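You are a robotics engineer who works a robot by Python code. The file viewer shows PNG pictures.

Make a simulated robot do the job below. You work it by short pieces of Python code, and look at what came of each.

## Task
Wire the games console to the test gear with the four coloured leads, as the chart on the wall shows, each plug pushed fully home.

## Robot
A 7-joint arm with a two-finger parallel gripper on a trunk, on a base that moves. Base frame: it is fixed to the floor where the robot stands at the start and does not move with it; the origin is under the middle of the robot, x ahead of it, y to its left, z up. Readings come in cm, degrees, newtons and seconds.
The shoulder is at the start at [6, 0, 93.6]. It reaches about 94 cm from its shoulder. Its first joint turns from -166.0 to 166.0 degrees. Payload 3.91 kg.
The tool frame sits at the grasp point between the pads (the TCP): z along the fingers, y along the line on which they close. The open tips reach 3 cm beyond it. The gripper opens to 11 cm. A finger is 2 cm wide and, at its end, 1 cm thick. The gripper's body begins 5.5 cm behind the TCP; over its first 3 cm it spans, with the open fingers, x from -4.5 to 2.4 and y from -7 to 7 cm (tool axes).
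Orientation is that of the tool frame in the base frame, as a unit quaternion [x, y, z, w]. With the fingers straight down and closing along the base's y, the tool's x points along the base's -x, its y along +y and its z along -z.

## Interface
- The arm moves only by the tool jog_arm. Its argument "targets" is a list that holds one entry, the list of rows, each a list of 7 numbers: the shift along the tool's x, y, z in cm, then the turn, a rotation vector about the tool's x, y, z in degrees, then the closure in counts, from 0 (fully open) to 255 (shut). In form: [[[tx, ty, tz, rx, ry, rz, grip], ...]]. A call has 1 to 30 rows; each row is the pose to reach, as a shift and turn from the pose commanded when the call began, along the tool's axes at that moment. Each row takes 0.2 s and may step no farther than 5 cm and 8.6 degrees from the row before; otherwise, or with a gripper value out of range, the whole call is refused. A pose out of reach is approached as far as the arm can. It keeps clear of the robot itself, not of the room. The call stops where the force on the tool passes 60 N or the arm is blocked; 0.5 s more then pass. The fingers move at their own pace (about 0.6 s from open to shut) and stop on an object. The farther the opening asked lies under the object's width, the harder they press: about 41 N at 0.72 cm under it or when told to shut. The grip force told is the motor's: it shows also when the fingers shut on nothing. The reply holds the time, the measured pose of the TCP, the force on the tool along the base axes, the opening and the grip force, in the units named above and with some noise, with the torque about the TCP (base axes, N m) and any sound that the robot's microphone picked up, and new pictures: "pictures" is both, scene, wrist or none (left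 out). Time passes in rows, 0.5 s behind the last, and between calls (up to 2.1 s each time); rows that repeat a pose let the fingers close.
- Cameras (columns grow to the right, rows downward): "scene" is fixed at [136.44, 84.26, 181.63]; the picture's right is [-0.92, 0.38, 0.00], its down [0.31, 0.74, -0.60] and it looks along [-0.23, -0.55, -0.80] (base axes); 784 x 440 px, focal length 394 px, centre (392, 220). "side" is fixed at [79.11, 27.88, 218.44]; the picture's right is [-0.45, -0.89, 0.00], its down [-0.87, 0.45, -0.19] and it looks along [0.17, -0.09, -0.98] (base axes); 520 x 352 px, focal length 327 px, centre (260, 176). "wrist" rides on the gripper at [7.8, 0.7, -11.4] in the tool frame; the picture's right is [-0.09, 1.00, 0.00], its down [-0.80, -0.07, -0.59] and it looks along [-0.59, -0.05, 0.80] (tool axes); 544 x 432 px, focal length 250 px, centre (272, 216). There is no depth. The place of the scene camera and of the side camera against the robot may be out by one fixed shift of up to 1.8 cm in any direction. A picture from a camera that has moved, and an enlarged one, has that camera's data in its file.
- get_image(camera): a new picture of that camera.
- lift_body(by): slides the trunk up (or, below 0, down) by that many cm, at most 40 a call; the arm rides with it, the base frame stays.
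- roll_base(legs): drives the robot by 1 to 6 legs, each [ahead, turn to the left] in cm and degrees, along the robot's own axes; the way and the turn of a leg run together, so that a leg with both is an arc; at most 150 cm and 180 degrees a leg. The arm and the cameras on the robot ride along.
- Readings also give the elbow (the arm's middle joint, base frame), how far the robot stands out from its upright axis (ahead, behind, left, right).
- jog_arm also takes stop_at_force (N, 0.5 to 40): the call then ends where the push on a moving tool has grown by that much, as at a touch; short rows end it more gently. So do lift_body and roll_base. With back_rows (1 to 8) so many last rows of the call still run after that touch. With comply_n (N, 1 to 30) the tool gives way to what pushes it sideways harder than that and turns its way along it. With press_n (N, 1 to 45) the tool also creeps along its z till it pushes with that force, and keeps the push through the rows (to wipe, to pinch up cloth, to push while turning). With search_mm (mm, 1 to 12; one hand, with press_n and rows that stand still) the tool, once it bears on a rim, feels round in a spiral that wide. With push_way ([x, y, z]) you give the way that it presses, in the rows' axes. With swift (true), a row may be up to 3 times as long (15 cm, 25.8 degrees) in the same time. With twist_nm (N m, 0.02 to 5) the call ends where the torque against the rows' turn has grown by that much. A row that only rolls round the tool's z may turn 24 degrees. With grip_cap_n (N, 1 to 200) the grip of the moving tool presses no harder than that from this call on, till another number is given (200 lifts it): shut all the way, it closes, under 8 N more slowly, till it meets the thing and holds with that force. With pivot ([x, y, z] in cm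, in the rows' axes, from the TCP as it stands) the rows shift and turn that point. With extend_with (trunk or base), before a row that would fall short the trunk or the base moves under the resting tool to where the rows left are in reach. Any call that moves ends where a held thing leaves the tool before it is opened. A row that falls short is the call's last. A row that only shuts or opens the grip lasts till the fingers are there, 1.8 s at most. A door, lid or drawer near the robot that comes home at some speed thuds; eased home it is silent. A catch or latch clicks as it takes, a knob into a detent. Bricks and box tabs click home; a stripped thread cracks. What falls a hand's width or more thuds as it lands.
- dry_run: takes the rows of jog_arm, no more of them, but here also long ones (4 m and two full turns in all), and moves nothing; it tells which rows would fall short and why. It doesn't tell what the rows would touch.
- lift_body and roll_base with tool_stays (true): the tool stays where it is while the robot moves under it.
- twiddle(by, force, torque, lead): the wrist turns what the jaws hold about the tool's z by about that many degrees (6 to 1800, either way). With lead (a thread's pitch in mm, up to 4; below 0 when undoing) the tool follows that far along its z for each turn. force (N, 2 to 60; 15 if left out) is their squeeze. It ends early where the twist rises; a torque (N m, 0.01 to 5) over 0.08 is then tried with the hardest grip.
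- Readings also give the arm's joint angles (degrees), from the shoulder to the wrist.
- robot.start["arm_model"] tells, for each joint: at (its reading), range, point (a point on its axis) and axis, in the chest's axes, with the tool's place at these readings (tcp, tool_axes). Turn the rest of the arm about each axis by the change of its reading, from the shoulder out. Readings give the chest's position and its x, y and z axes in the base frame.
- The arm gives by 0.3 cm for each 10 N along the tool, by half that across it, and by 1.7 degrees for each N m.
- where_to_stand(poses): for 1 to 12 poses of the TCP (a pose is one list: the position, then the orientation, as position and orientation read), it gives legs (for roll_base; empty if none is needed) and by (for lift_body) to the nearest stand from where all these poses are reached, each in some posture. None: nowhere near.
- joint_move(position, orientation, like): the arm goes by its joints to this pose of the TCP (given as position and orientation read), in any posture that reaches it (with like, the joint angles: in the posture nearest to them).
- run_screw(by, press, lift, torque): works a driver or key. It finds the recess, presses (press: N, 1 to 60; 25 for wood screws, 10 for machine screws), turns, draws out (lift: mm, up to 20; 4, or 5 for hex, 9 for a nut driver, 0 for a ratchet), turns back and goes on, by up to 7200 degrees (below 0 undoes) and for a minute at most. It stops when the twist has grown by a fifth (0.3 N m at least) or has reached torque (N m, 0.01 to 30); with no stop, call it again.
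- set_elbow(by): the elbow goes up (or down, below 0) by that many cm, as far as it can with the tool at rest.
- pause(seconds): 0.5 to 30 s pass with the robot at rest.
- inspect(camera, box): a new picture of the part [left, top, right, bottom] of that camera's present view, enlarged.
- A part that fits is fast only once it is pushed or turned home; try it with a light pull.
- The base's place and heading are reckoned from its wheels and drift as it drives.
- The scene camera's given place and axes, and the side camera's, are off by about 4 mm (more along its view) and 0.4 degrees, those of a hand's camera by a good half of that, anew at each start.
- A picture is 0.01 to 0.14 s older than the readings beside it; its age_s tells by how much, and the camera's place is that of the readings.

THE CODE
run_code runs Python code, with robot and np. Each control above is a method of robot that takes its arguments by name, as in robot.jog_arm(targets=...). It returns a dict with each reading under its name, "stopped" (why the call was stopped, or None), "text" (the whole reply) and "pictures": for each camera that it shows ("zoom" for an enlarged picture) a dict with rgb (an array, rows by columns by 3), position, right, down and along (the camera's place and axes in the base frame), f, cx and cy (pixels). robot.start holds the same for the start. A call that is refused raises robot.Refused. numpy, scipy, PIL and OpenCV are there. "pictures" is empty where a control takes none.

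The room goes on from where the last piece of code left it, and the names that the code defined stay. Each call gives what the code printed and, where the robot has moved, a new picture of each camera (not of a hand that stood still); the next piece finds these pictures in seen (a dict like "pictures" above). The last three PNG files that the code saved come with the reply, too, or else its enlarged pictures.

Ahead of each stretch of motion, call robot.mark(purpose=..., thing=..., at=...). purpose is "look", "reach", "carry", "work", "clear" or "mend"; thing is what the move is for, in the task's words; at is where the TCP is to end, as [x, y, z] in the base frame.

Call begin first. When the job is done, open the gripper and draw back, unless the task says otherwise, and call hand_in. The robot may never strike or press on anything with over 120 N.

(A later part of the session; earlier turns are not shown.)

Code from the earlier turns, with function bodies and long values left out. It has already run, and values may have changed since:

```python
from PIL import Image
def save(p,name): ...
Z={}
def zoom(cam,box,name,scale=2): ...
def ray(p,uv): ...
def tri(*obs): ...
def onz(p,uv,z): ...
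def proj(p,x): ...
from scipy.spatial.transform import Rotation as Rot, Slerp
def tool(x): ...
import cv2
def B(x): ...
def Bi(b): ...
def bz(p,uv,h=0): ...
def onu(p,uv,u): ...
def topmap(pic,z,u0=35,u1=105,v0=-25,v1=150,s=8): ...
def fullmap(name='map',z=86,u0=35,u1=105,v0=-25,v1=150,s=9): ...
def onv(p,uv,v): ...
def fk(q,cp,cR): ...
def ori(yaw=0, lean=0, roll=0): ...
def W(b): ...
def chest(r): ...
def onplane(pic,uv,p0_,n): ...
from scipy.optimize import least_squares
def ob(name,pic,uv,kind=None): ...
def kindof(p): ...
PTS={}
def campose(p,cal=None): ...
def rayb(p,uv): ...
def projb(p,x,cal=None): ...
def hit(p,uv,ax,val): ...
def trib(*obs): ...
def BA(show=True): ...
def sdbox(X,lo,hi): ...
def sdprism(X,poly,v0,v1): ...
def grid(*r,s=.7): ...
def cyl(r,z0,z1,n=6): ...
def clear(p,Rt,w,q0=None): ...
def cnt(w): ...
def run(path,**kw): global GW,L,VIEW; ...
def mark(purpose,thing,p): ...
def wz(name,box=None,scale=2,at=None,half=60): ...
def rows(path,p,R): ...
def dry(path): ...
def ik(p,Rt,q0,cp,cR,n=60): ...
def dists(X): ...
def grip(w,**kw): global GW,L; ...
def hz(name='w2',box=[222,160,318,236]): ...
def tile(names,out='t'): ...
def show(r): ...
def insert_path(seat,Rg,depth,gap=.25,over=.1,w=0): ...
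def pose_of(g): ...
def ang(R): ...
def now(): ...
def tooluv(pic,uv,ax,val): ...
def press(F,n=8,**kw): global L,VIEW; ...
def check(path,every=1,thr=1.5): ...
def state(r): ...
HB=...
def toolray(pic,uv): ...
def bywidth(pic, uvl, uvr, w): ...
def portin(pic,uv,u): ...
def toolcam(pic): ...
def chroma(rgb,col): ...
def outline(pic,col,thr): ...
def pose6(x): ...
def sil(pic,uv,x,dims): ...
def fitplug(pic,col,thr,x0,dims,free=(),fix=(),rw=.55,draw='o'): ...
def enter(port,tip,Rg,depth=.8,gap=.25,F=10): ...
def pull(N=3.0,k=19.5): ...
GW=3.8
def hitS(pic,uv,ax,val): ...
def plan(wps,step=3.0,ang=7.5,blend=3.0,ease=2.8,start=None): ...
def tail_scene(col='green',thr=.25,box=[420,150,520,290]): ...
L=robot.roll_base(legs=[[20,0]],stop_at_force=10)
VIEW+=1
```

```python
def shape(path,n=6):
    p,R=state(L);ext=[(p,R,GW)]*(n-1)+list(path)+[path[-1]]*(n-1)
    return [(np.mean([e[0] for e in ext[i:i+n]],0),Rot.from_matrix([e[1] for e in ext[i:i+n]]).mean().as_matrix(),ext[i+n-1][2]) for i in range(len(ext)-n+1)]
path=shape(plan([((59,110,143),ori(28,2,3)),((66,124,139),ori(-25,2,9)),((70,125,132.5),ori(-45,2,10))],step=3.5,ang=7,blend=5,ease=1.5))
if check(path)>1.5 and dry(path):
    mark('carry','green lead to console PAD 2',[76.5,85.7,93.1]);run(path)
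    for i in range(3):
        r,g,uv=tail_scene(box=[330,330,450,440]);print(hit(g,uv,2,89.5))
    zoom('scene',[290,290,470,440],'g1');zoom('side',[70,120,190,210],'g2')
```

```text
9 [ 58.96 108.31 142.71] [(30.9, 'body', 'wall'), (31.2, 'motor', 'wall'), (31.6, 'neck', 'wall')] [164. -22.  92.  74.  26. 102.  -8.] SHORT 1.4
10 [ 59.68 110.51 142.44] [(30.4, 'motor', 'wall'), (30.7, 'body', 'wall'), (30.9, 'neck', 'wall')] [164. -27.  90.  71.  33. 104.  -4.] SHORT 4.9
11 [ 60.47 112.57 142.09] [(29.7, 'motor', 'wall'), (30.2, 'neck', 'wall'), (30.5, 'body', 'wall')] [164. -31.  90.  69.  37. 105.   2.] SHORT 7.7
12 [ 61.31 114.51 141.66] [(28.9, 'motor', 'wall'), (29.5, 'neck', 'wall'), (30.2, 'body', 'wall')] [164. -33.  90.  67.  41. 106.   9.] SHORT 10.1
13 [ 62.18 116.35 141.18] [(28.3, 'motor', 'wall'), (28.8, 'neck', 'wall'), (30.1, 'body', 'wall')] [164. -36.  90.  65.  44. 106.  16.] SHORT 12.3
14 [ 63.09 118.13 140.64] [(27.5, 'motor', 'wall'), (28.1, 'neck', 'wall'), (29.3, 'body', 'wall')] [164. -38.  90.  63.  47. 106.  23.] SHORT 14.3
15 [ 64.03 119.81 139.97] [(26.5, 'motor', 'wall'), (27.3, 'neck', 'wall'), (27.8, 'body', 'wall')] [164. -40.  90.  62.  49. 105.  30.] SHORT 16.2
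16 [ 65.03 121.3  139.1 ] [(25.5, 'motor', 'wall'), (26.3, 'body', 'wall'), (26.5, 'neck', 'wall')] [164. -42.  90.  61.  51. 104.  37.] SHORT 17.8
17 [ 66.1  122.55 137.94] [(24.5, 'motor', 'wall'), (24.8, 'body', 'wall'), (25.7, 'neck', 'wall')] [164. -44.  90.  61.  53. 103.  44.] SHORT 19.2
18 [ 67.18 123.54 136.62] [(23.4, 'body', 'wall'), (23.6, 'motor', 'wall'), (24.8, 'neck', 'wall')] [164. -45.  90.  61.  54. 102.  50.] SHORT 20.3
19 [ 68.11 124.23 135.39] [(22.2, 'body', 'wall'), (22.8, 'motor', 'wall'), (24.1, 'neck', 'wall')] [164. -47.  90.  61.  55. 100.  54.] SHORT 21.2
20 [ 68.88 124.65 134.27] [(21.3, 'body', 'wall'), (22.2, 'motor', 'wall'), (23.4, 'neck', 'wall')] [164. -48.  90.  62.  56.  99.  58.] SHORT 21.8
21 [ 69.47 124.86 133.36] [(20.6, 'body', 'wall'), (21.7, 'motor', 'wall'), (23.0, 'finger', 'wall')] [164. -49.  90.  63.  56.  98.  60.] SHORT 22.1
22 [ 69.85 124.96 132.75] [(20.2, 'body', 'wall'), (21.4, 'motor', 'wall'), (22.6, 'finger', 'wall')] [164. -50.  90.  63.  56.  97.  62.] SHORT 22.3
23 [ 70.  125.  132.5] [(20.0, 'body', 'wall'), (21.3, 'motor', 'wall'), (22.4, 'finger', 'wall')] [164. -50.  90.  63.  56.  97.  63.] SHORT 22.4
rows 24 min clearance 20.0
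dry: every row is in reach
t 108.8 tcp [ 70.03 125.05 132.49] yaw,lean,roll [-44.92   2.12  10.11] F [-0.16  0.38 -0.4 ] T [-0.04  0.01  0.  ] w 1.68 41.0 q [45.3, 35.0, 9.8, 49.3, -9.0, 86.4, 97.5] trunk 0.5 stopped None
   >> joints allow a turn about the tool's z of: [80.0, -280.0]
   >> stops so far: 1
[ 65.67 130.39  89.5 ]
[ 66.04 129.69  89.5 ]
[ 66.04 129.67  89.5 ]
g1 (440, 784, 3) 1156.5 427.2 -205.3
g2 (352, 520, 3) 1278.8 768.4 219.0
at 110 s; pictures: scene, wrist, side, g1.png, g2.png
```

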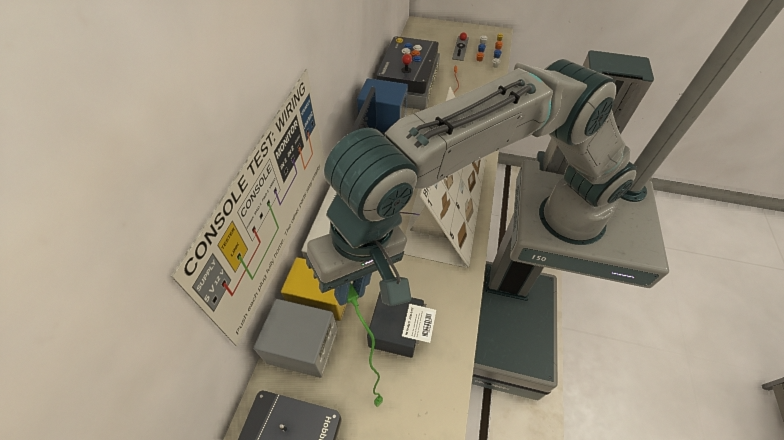

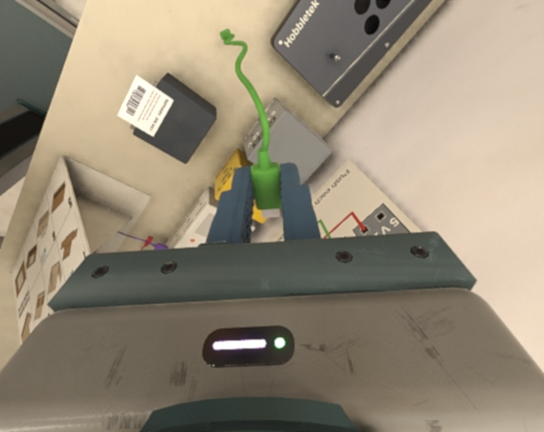

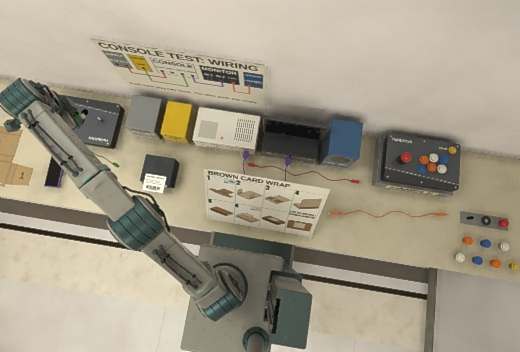

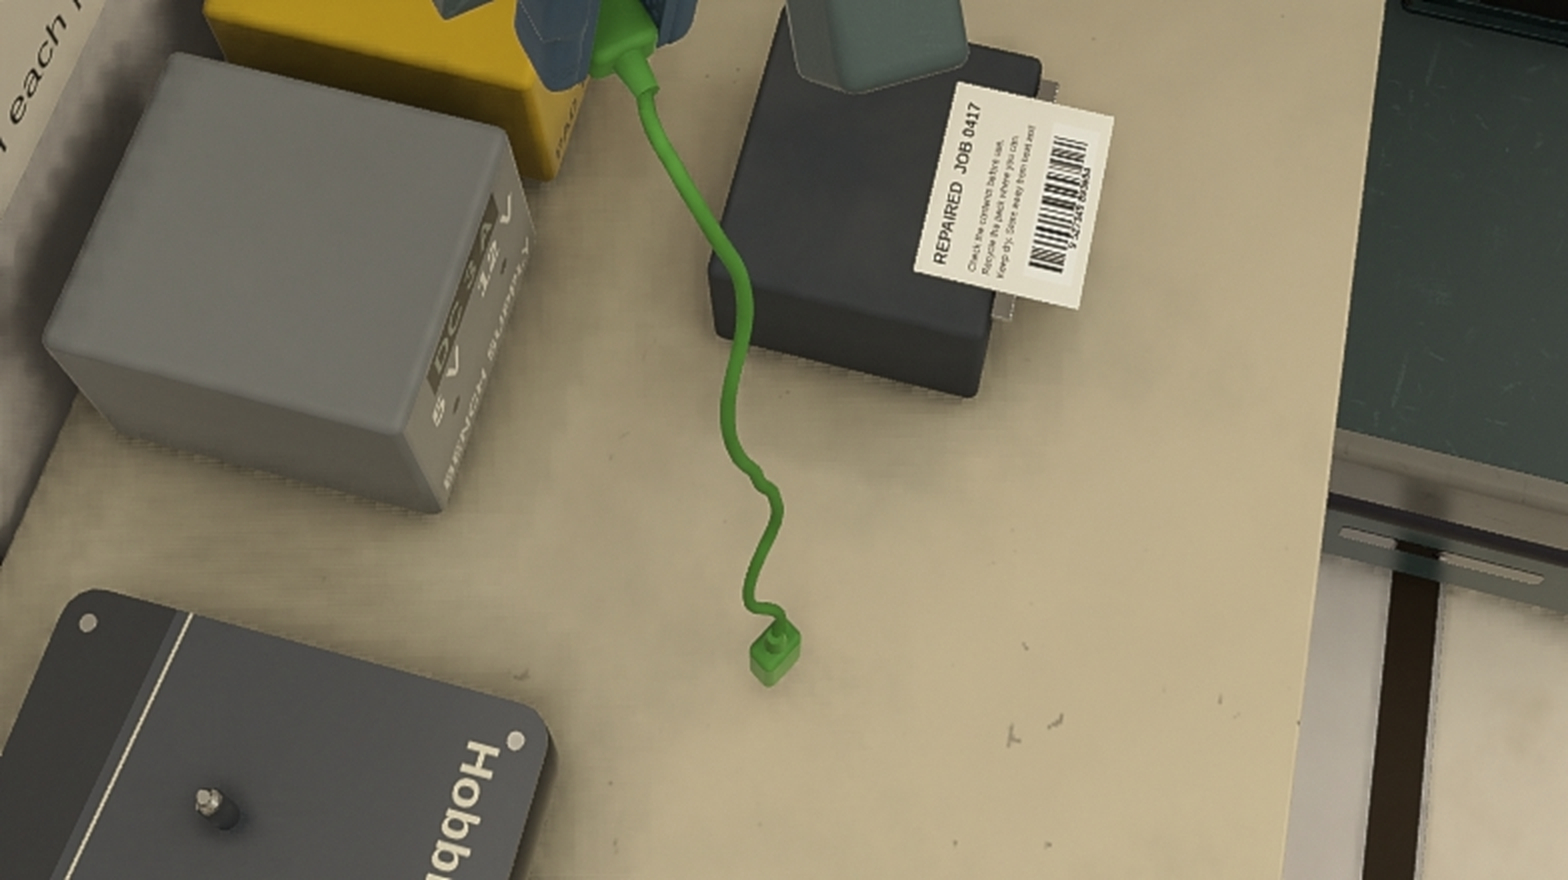

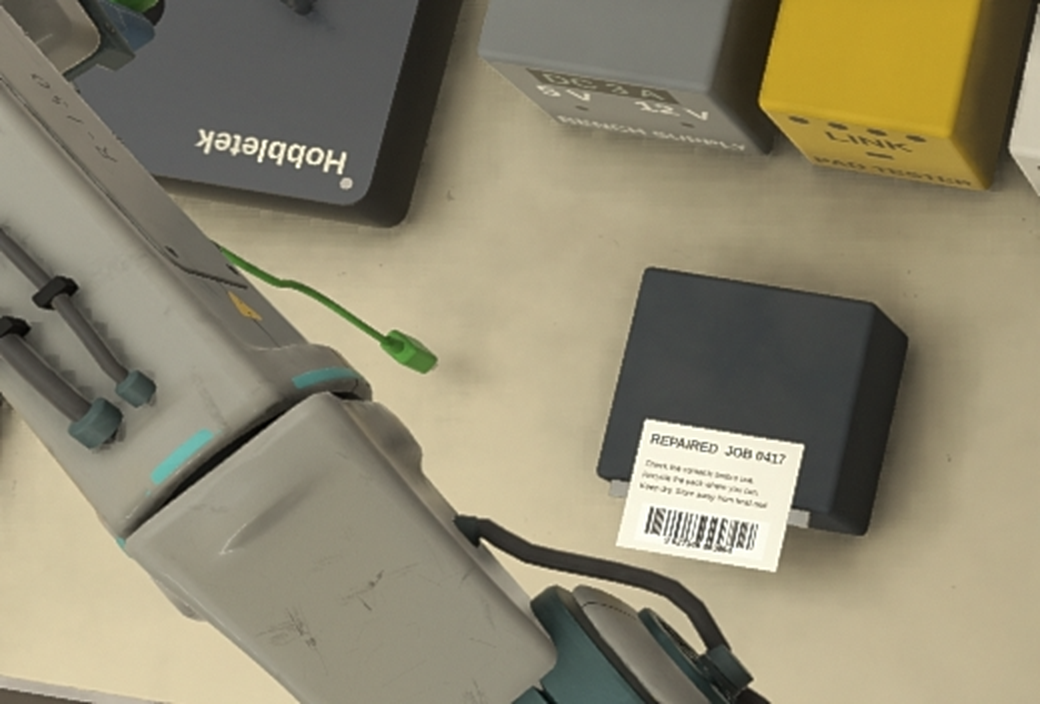

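```python
print(trib(('g1',(775,640)),('g2',(392,342))))
path=plan([((77.5,118.5,128),ori(-50,2,10)),((78.5,104,118),ori(-75,2,4)),((76.8,93,106),ori(-80,2,0)),((76.0,88.5,97.5),ori(-62,2))],step=2.6,ang=6,blend=3)
if check(path)>1.2 and dry(path):
    run(path)
    zoom('scene',[290,250,470,440],'g1');zoom('side',[90,120,230,210],'g2')
```

```text
(array([ 65.96, 130.04,  92.48]), [0.039, 0.039])
22 [76.  88.5 97.5] [(2.2, 'finger', 'console'), (4.5, 'body', 'card'), (4.7, 'neck', 'card')] [ 80.  36.   3. 110.  -6.  34.  80.] 
rows 23 min clearance 2.2
dry: every row is in reach
t 115.1 tcp [75.82 88.39 97.47] yaw,lean,roll [-62.05   1.98   0.08] F [-0.17  0.74 -0.3 ] T [-0.02  0.01  0.  ] w 1.68 41.0 q [79.6, 36.1, 3.3, 109.9, -6.8, 33.9, 81.0] trunk 0.5 stopped None
   >> joints allow a turn about the tool's z of: [150.0, -300.0]
   >> stops so far: 1
g1 (440, 784, 3) 913.0 419.8 -69.5
g2 (352, 520, 3) 1214.5 631.4 216.9
at 115 s; pictures: scene, wrist, side, g1.png, g2.png
```

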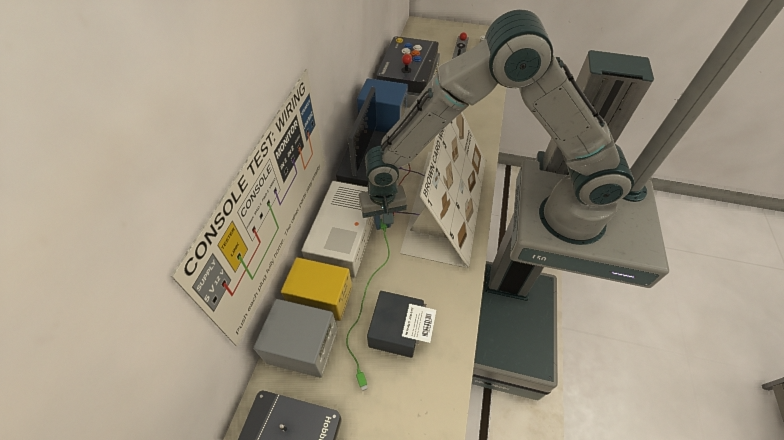

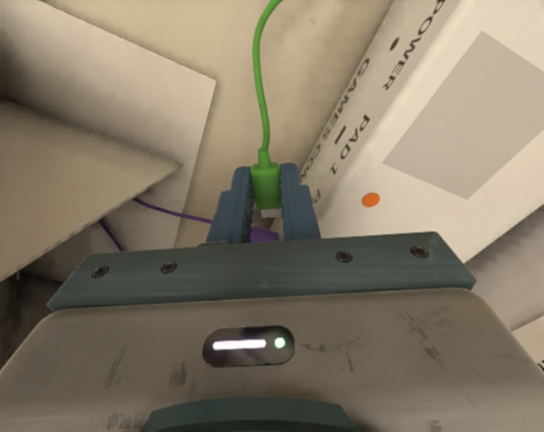

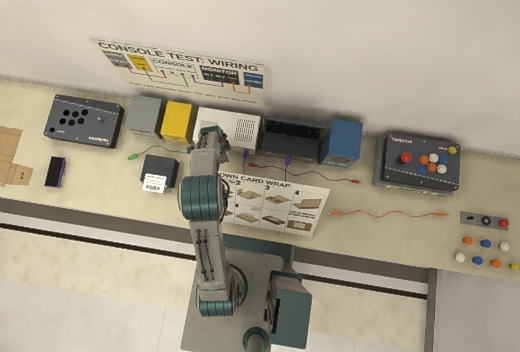

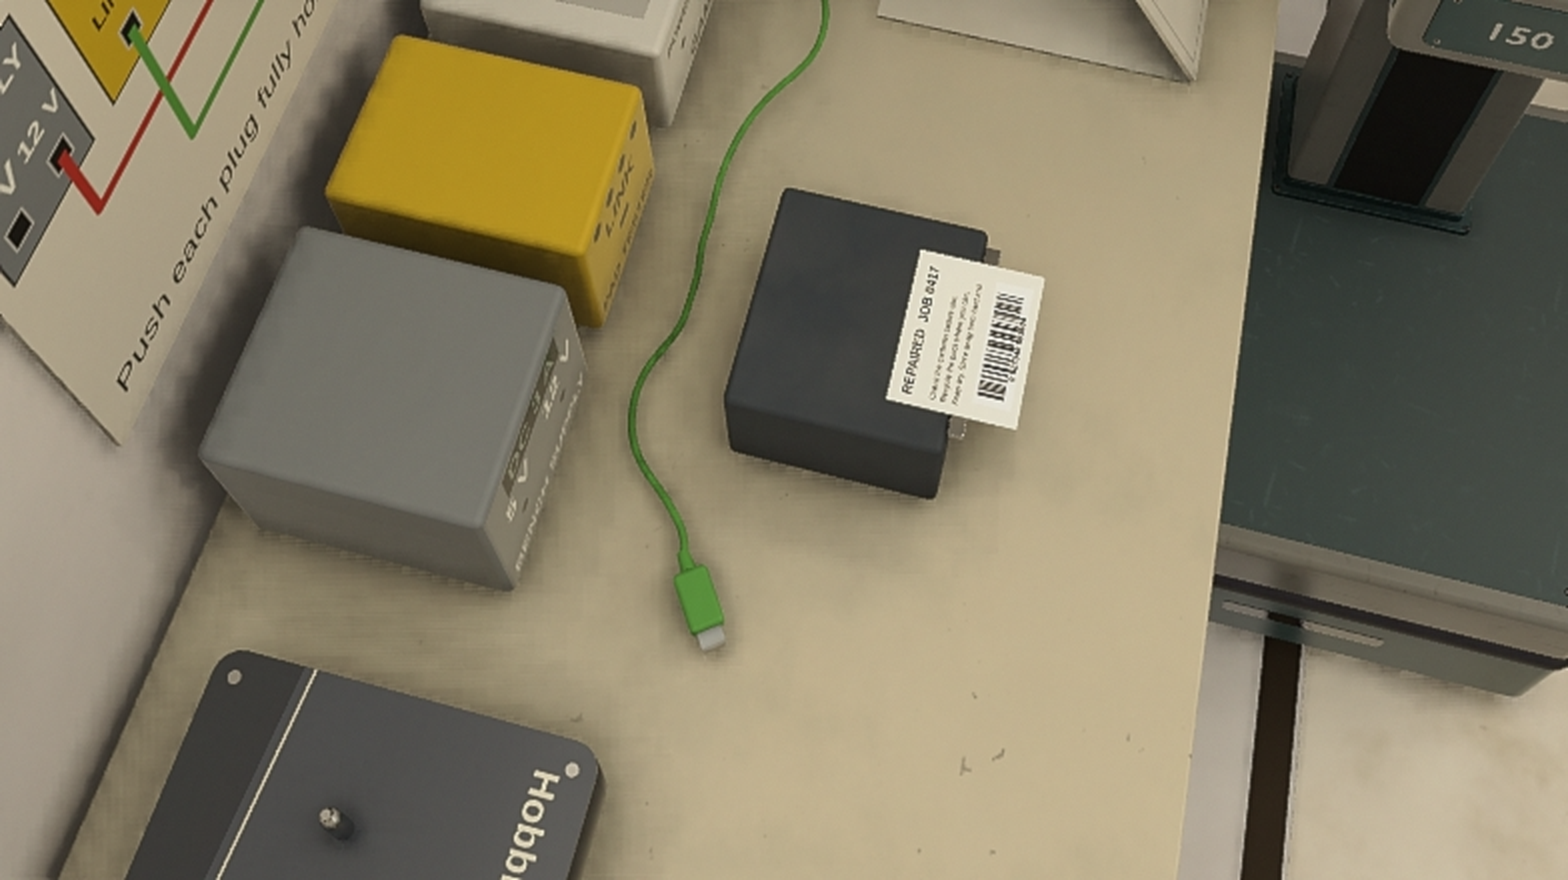

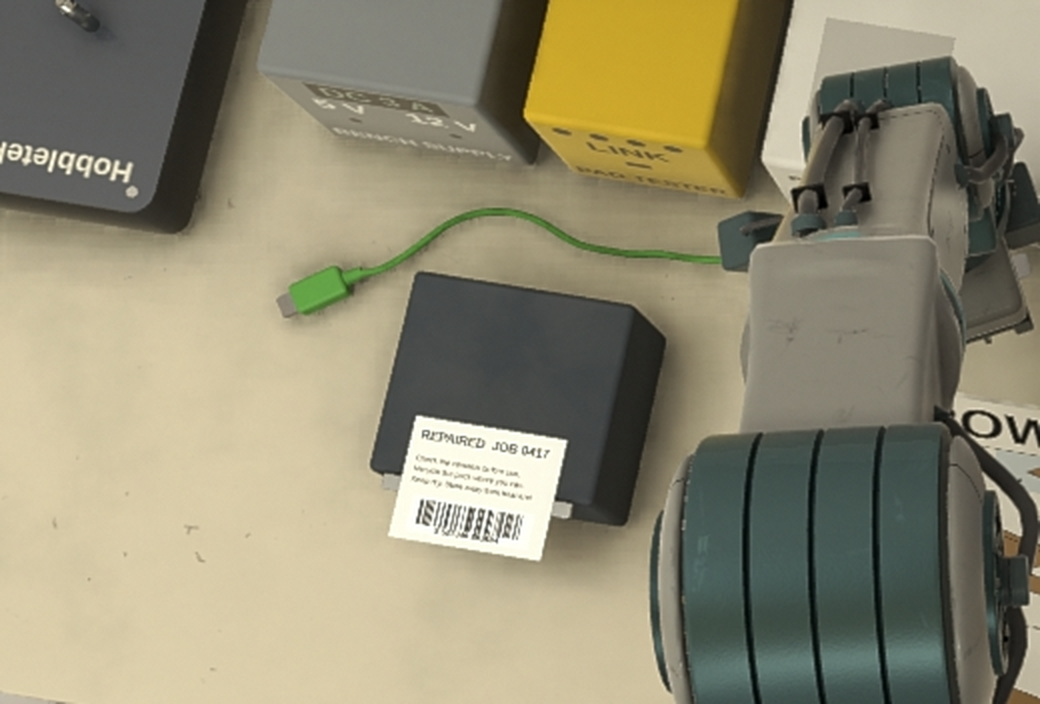

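```python
wz('v20',[320,15,544,215]);S20=state(L)
path=plan([((76.2,86.6,94.6),ori(-30,2)),((76.55,85.7,92.95),ori(.3,2.3))],step=2.2,ang=7,blend=2)
if check(path)>1.0 and dry(path):
    run(path)
    wz('v21b',[330,150,544,320]);wz('v21',HB)
```

```text
v20 (432, 544, 3) 540.1 -43.5 434.2
10 [76.55 85.7  92.95] [(2.5, 'cam', 'card'), (2.6, 'finger', 'console'), (2.8, 'cam', 'rib')] [ 96.  42.  18. 111. -26.  29.  31.] 
rows 11 min clearance 2.0
dry: every row is in reach
t 117.6 tcp [76.45 85.75 92.94] yaw,lean,roll [ 0.25  2.12 -0.01] F [-0.19 -1.26  0.7 ] T [-0.03 -0.01 -0.01] w 1.68 41.1 q [94.7, 42.5, 17.4, 110.7, -25.8, 28.5, 30.9] trunk 0.5 stopped None
   >> joints allow a turn about the tool's z of: [220.0, -240.0]
   >> stops so far: 1
v21b (432, 544, 3) 635.4 -147.2 167.7
v21 (432, 544, 3) 1333.5 266.7 298.7
at 118 s; pictures: scene, wrist, side, v20.png, v21b.png, v21.png
```

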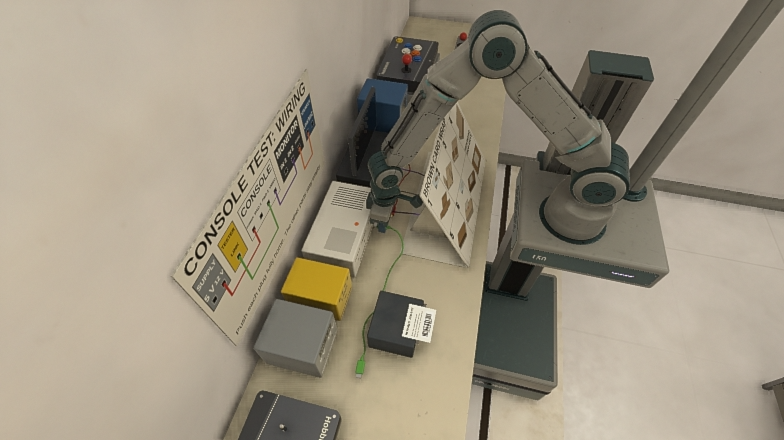

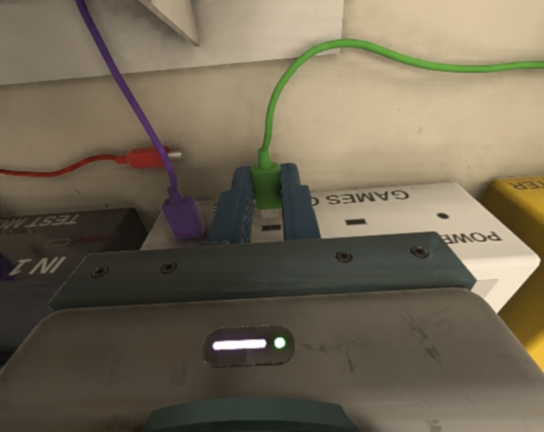

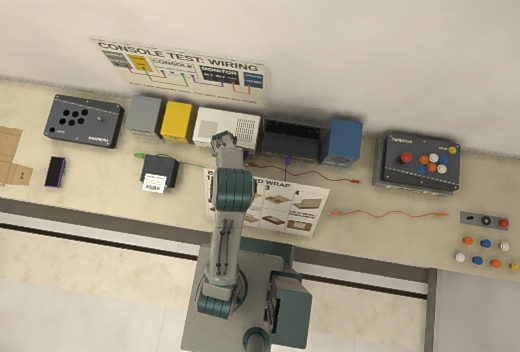

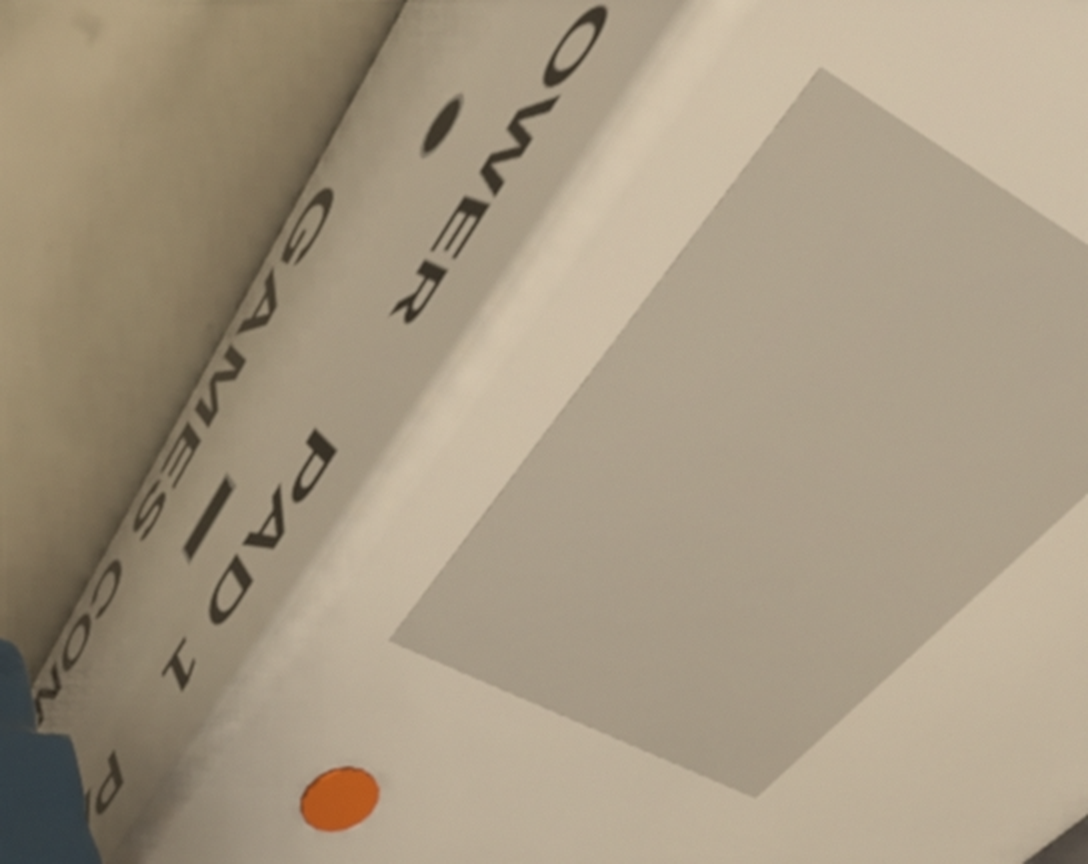

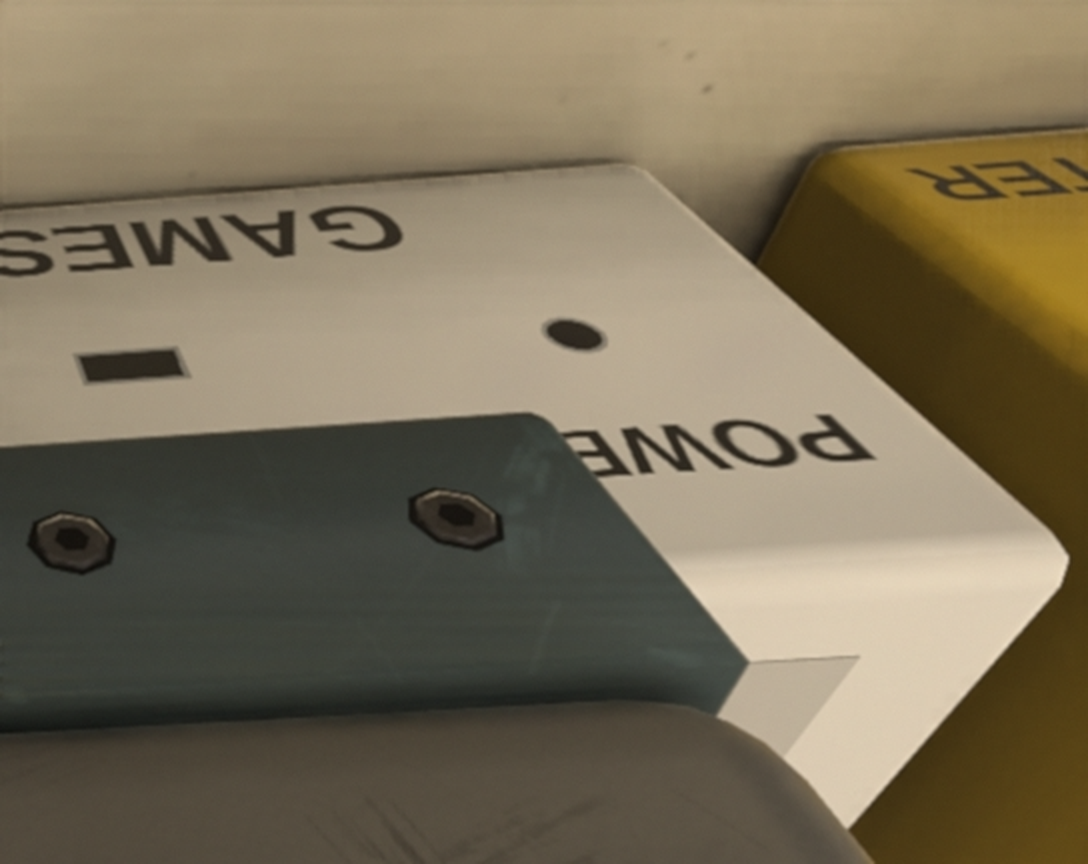

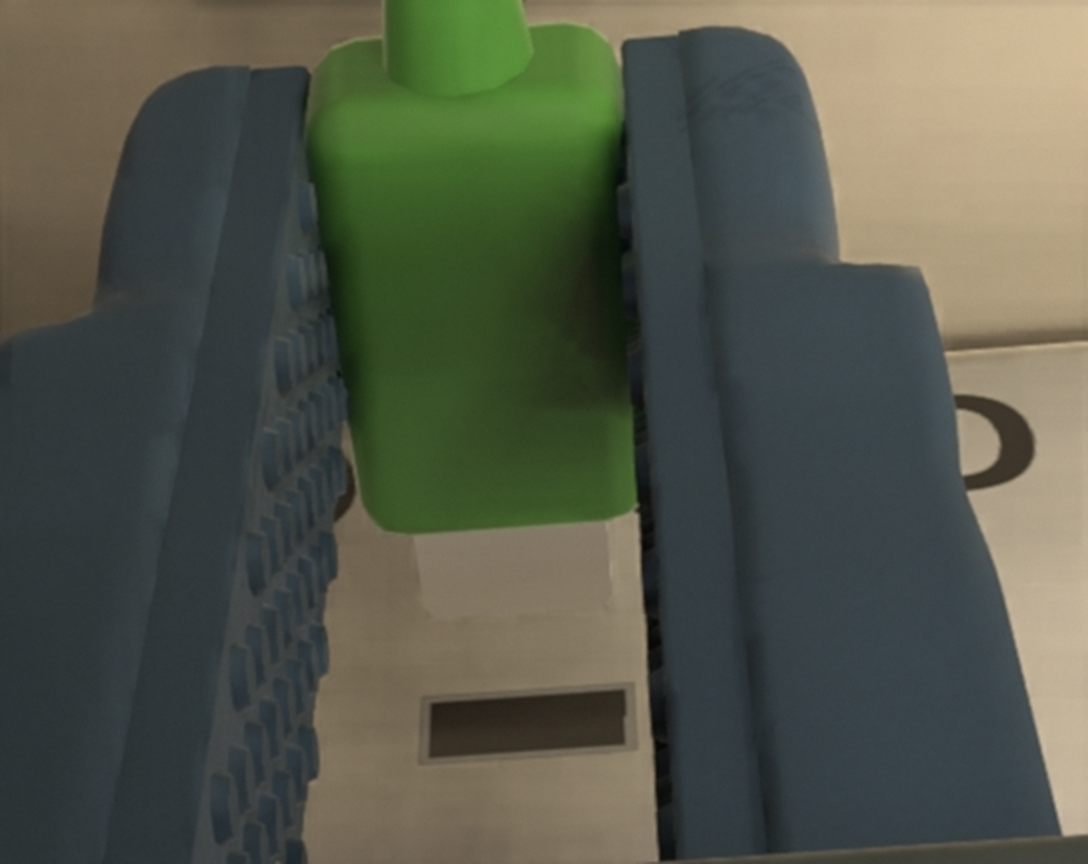

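```python
def shiftfit(obs):
    def res(s): return np.concatenate([projb(p,PTS[n]+s)-uv for n,p,uv in obs])
    r=least_squares(res,np.zeros(3));print('shift',r.x,r.fun.round(0));return r.x
shiftfit([('POWER','v20',(442,126)),('PAD1','v20',(209,520)),('dot','v20',(340,799)),('sq1','v20',(821,67)),('sq2','v20',(389,639)),('sq3','v20',(755,798))])
shiftfit([('POWER','v21b',(575,335)),('PAD1','v21b',(133,365.5)),('sq1','v21b',(860,656)),('PAD2','v21',(527.5,723.5))])
p,R=state(L);print(now()[0]-p,pose_of(Z['v20'])[0]-S20[0])
bw=bywidth('v21',(420,731),(635.5,716),1.45);print('port by width',bw,p+R@bw)
port=portin('v21',(527.5,723.5),80.35);print(port,R.T@(port-p))
print('tip top by width',bywidth('grA_open',(401,583),(591,567),1.2))
for z in (2.5,2.6,2.7): t=tooluv('v21',(521,609),2,z);print(t,p+R@t)
```

```text
shift [-0.03  0.07  0.05] [-2. -2. -1. -1.  1.  1.  1.  2.  0.  1.  1. -2.]
shift [-0.01  0.09 -0.12] [-1. -1. -4. -1.  1.  5.  2. -2.]
[ 0.01  0.06 -0.14] [-0.01  0.08  0.02]
port by width [-3.61 -0.05  2.52] [80.15 85.72 90.56]
[80.35 85.7  90.34] [-3.8  -0.07  2.75]
tip top by width [-2.14 -0.12  2.2 ]
[-2.64 -0.01  2.5 ] [79.18 85.76 90.54]
[-2.72 -0.01  2.6 ] [79.26 85.75 90.45]
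[-2.79 -0.02  2.7 ] [79.34 85.74 90.35]
at 118 s; pictures: none, as the robot has not moved
```

```python
PORT=np.array([80.28,85.71,90.44]);TIP=[-2.66,-.01,2.63]
mark('work','green plug into console PAD 2',[78.4,85.7,92.95])
enter(PORT,TIP,ori(.4,2.4))
wz('w2',HB)
```

```text
12 [78.31 85.7  92.96] [(0.8, 'finger', 'console'), (3.7, 'body', 'console'), (3.9, 'cam', 'rib')] [ 96.  44.  18. 107. -25.  31.  29.] 
rows 13 min clearance 0.8
t 120.4 tcp [77.98 85.64 92.89] yaw,lean,roll [ 0.59  1.83 -0.03] F [-8.36  0.06 -1.7 ] T [0.04 0.24 0.04] w 1.68 40.7 q [95.2, 44.2, 17.9, 107.1, -25.2, 30.9, 29.2] trunk 0.5 stopped None
   >> joints allow a turn about the tool's z of: [210.0, -230.0]
   >> stops so far: 1
tip - port [ 0.45 -0.06 -0.1 ]
w2 (432, 544, 3) 1333.5 266.7 298.7
at 120 s; pictures: scene, wrist, side, w2.png
```

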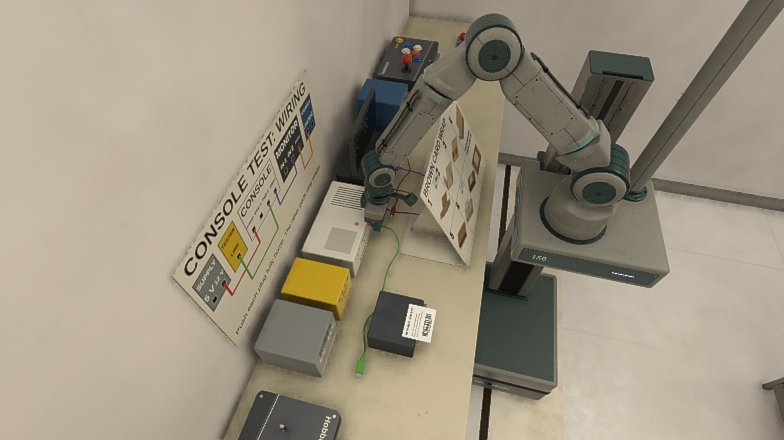

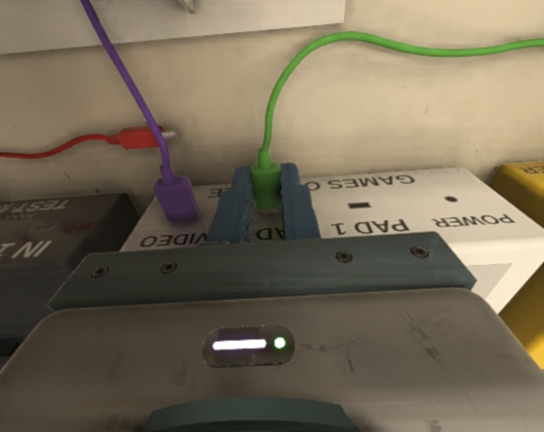

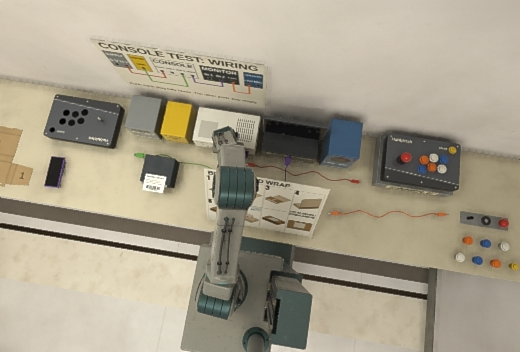

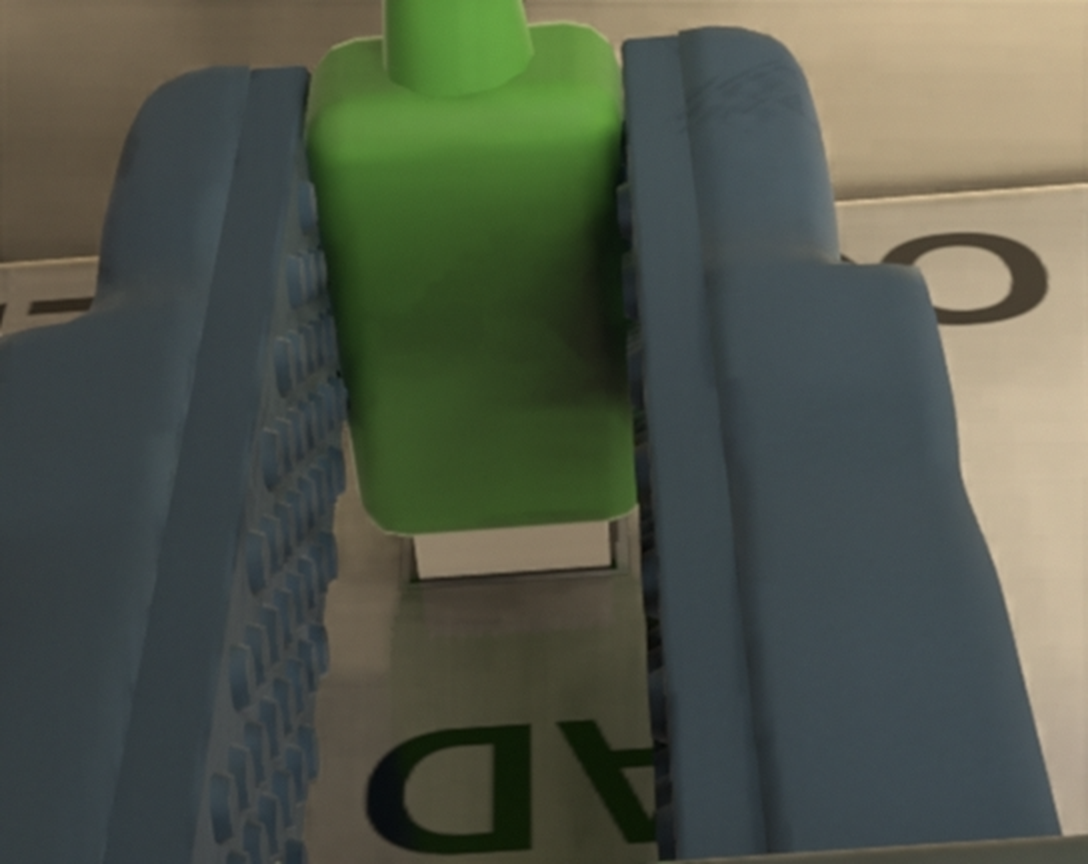

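```python
press(20,8)
if 'snap' in L['text']: pull(3,22)
wz('w2',HB,1);zoom('scene',[325,335,405,395],'g1');zoom('side',[105,125,175,180],'g2')
```

```text
t 122.1 tcp [78.46 85.79 92.94] yaw,lean,roll [ 0.49  1.26 -0.08] F [-20.19  -0.57   2.  ] T [-0.05  0.37 -0.07] w 1.68 41.1 q [95.3, 45.0, 18.2, 105.3, -24.6, 32.5, 28.4] trunk 0.5 stopped None
   >> mean force: [-11.68, 7.86, 0.77]
   >> joints allow a turn about the tool's z of: [210.0, -230.0]
   >> heard: snap
   >> stops so far: 1
   mean F (bench) [-14.07  -0.59   0.77]
t 123.7 tcp [78.5  85.82 92.87] yaw,lean,roll [0.44 2.38 0.03] F [ 1.82  0.22 -2.2 ] T [-0.03  0.05  0.  ] w 1.68 41.5 q [94.8, 44.2, 17.5, 106.9, -25.0, 30.3, 29.2] trunk 0.5 stopped None
   >> joints allow a turn about the tool's z of: [210.0, -230.0]
   >> stops so far: 1
w2 (432, 544, 3) 1333.5 266.7 298.7
g1 (440, 784, 3) 2891.3 590.0 -843.3
g2 (352, 520, 3) 2092.6 1028.0 326.4
at 124 s; pictures: scene, wrist, side, w2.png, g1.png, g2.png
```

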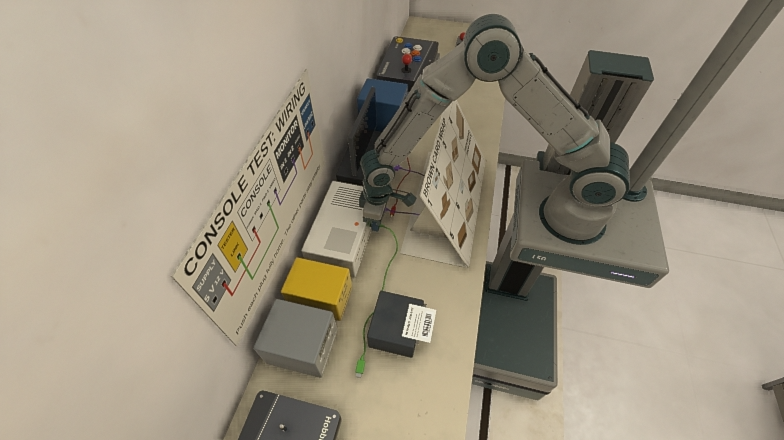

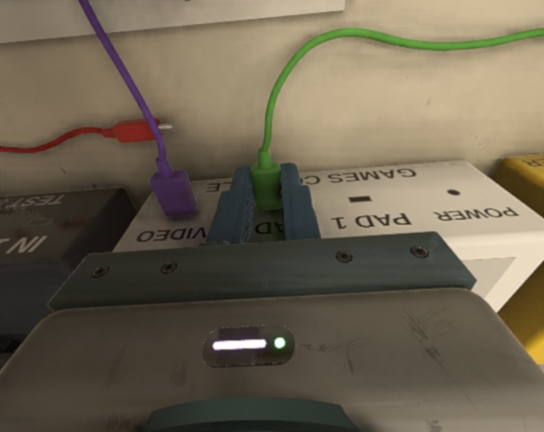

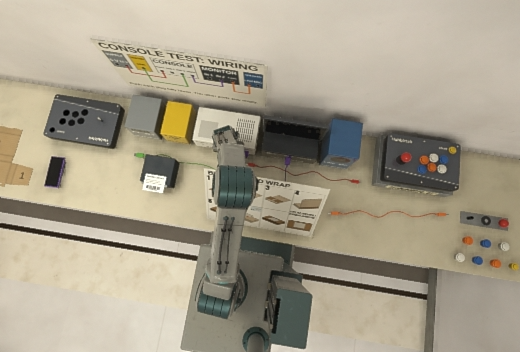

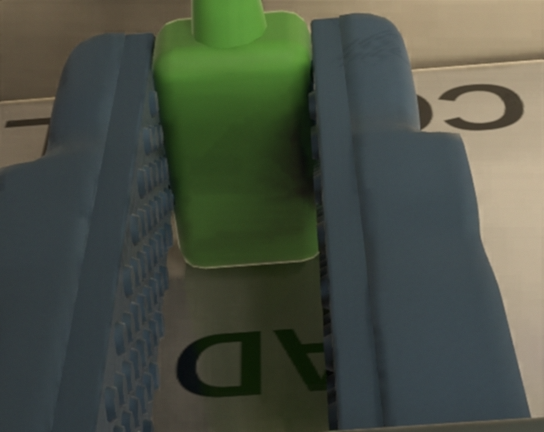

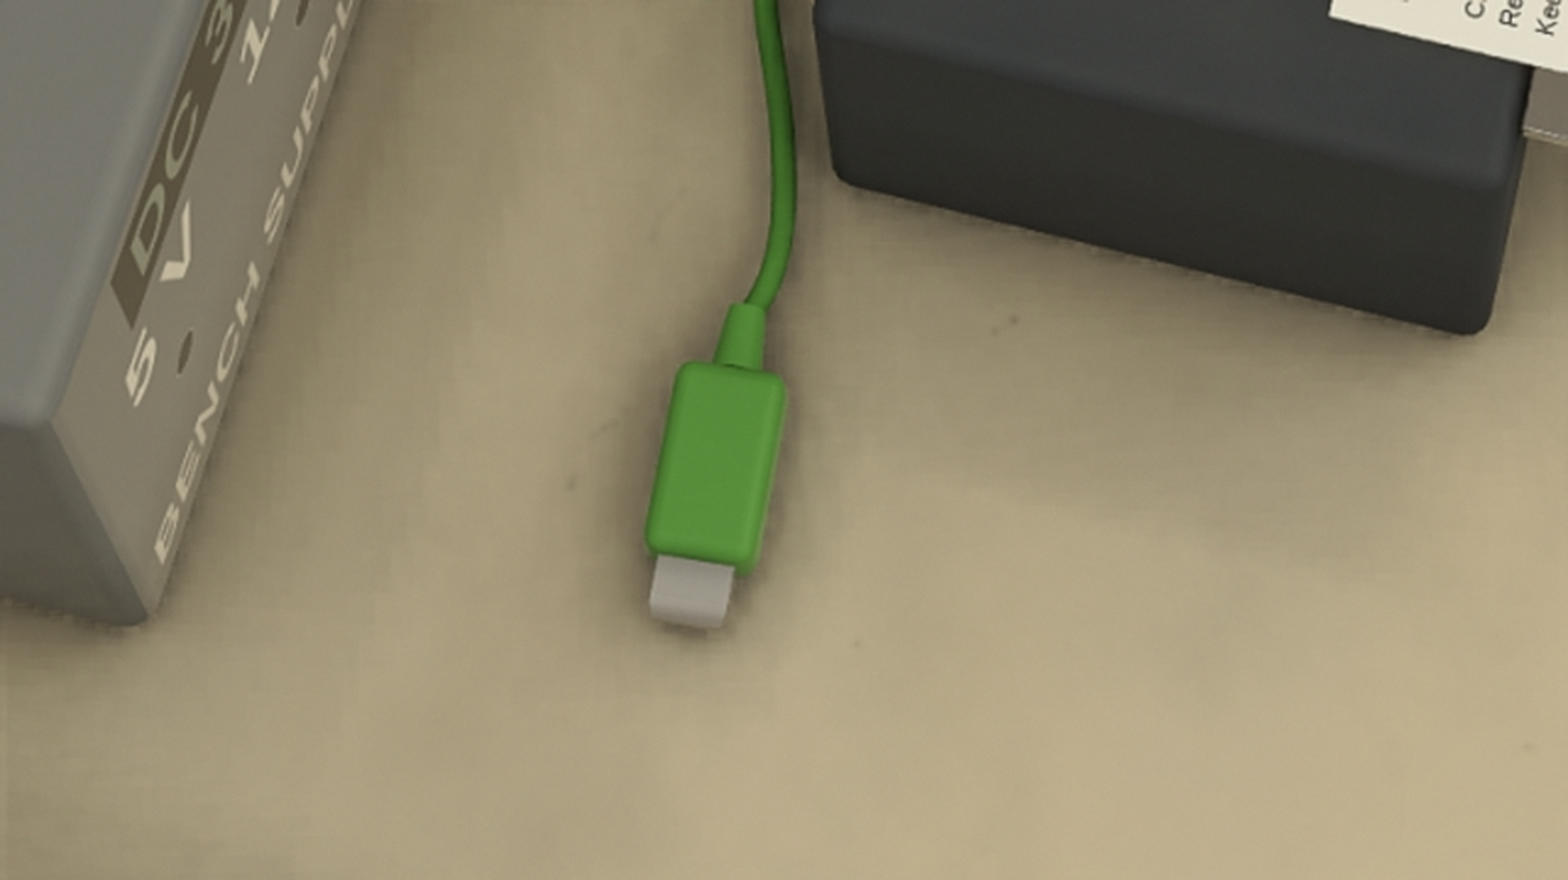

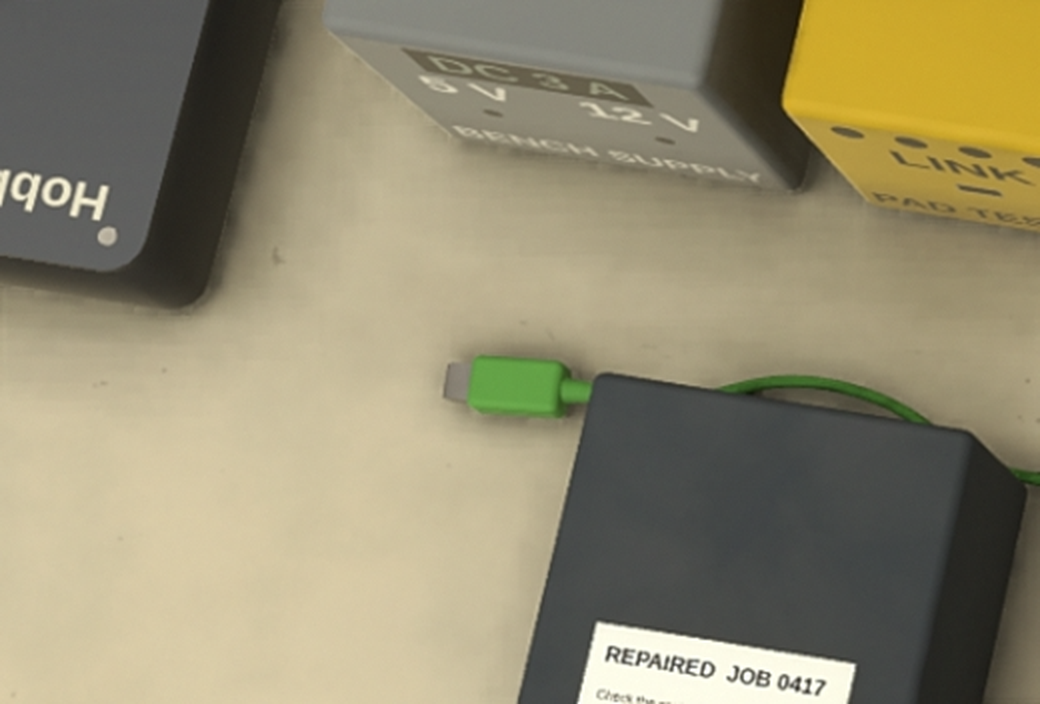

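```python
t=trib(('g1',(688,619)),('g2',(447,382)));c=trib(('g1',(716,462)),('g2',(517,386)));print(t,c)
t=hit('g1',(688,619),2,86.5);a=hit('g1',(749,308),2,86.5);d=t-a;d/=np.linalg.norm(d);yaw=np.degrees(np.arctan2(d[1],d[0]));print(t,a,yaw)
Rg=ori(yaw,4);g=t-2.7*d;g[2]=86.15;g=g-Rg@[0,0,3];print(g)
GW=3.7
path=plan([((78.0,85.8,95.8),ori(2,2),3.7),((75.5,99,99),ori(35,3),3.7),((74,117,99.5),ori(85,4),3.7),(g+[0,0,6.5],Rg,3.7),(g+[0,0,3.3],Rg,3.7)],step=3.5,ang=7.5,blend=2.5)
if check(path)>.6 and dry(path):
    mark('clear','green plug in console PAD 2',[78,85.8,95.8]);grip(3.7)
    mark('reach','green lead, free plug',g);run(path)
    wz('v24',[20,20,240,195]);wz('w2',at=c[0],half=48)
```

```text
(array([ 72.04, 125.46,  86.62]), [0.012, 0.012]) (array([ 72.26, 123.12,  86.81]), [0.025, 0.025])
[ 72.07 125.43  86.5 ] [ 72.52 120.6   86.5 ] 95.30313685699917
[ 72.34 122.53  89.14]
0 [78.29 85.81 94.08] [(0.8, 'finger', 'console'), (3.4, 'cam', 'card'), (4.2, 'cam', 'rib')] [ 96.  43.  19. 107. -24.  32.  28.] 
1 [77.89 86.71 95.66] [(1.1, 'finger', 'console'), (2.2, 'cam', 'card'), (4.5, 'cam', 'rib')] [ 96.  41.  20. 108. -24.  33.  26.] 
2 [77.33 89.34 96.66] [(1.1, 'cam', 'card'), (1.3, 'finger', 'console'), (5.5, 'cam', 'rib')] [ 95.  40.  23. 108. -25.  35.  23.] 
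3 [76.77 92.27 97.37] [(0.4, 'cam', 'card'), (1.5, 'finger', 'console'), (5.2, 'neck', 'card')] [ 93.  40.  25. 108. -27.  36.  20.] 
4 [76.22 95.2  98.08] [(0.4, 'cam', 'card'), (1.8, 'finger', 'console'), (5.5, 'neck', 'card')] [ 92.  40.  27. 107. -28.  37.  17.] 
5 [75.69 98.12 98.74] [(1.0, 'cam', 'card'), (2.3, 'finger', 'console'), (5.5, 'finger', 'tester')] [ 90.  40.  30. 106. -29.  39.  13.] 
13 [ 73.27 119.43  97.8 ] [(1.4, 'finger', 'printer'), (3.6, 'finger', 'supply'), (6.3, 'finger', 'tester')] [ 74.  56.  43.  83. -40.  53. -21.] 
16 [ 72.34 122.53  92.44] [(2.2, 'body', 'supply'), (3.1, 'finger', 'printer'), (4.4, 'finger', 'supply')] [ 70.  63.  41.  79. -44.  51. -24.] 
rows 17 min clearance 0.4
at 124 s; pictures: none, as the robot has not moved
```

```python
GW=3.7
path=plan([((78.0,85.8,95.4),ori(2,1.5),3.7),((76.4,98,96.3),ori(24,2),3.7),((75.5,108,99.5),ori(58,3),3.7),((74,119,100),ori(88,4),3.7),(g+[0,0,7],Rg,3.7),(g+[0,0,3.3],Rg,3.7)],step=3.5,ang=7.5,blend=2.5)
if check(path)>.6 and dry(path):
    mark('clear','green plug in console PAD 2',[78,85.8,95.4]);grip(3.7)
    mark('reach','green lead, free plug',g);run(path)
    wz('v24',[20,20,240,240]);wz('w2',at=c[0],half=48)
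```

```text
0 [78.27 85.81 94.05] [(0.8, 'finger', 'console'), (3.4, 'cam', 'card'), (4.2, 'cam', 'rib')] [ 96.  43.  19. 107. -24.  32.  28.] 
1 [77.89 87.06 95.24] [(1.1, 'finger', 'console'), (2.4, 'cam', 'card'), (4.7, 'cam', 'rib')] [ 96.  42.  20. 107. -24.  34.  26.] 
2 [77.44 90.1  95.72] [(1.3, 'finger', 'console'), (1.7, 'cam', 'card'), (5.7, 'wrist', 'card')] [ 93.  41.  22. 107. -25.  35.  25.] 
3 [77.   93.41 95.96] [(1.4, 'finger', 'console'), (1.6, 'cam', 'card'), (5.7, 'neck', 'card')] [ 91.  42.  23. 106. -27.  36.  23.] 
17 [ 72.34 122.53  92.44] [(2.2, 'body', 'supply'), (3.1, 'finger', 'printer'), (4.4, 'finger', 'supply')] [ 70.  63.  41.  79. -43.  51. -24.] 
rows 18 min clearance 0.8
dry: every row is in reach
t 124.3 tcp [78.34 85.7  93.06] yaw,lean,roll [0.43 2.43 0.02] F [-0.12  0.16 -0.2 ] T [ 0.01 -0.04 -0.01] w 3.68 0.0 q [94.8, 44.0, 17.4, 107.1, -25.0, 30.2, 29.2] trunk 0.5 stopped None
   >> mean force: [0.36, -0.74, -0.75]
   >> joints allow a turn about the tool's z of: [210.0, -230.0]
   >> stops so far: 1
   mean F (bench) [ 0.73 -0.38 -0.75]
t 128.4 tcp [ 72.18 122.47  92.17] yaw,lean,roll [95.15  4.07  0.13] F [-0.44 -0.08  0.3 ] T [-0.   -0.05  0.01] w 3.68 0.1 q [68.8, 63.5, 40.2, 78.1, -42.8, 51.2, -24.4] trunk 0.5 stopped None
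   >> joints allow a turn about the tool's z of: [260.0, -160.0]
   >> stops so far: 1
v24 (432, 544, 3) 491.0 534.1 384.9
w2 (432, 544, 3) 1416.8 311.7 499.3
at 128 s; pictures: scene, wrist, side, v24.png, w2.png
```

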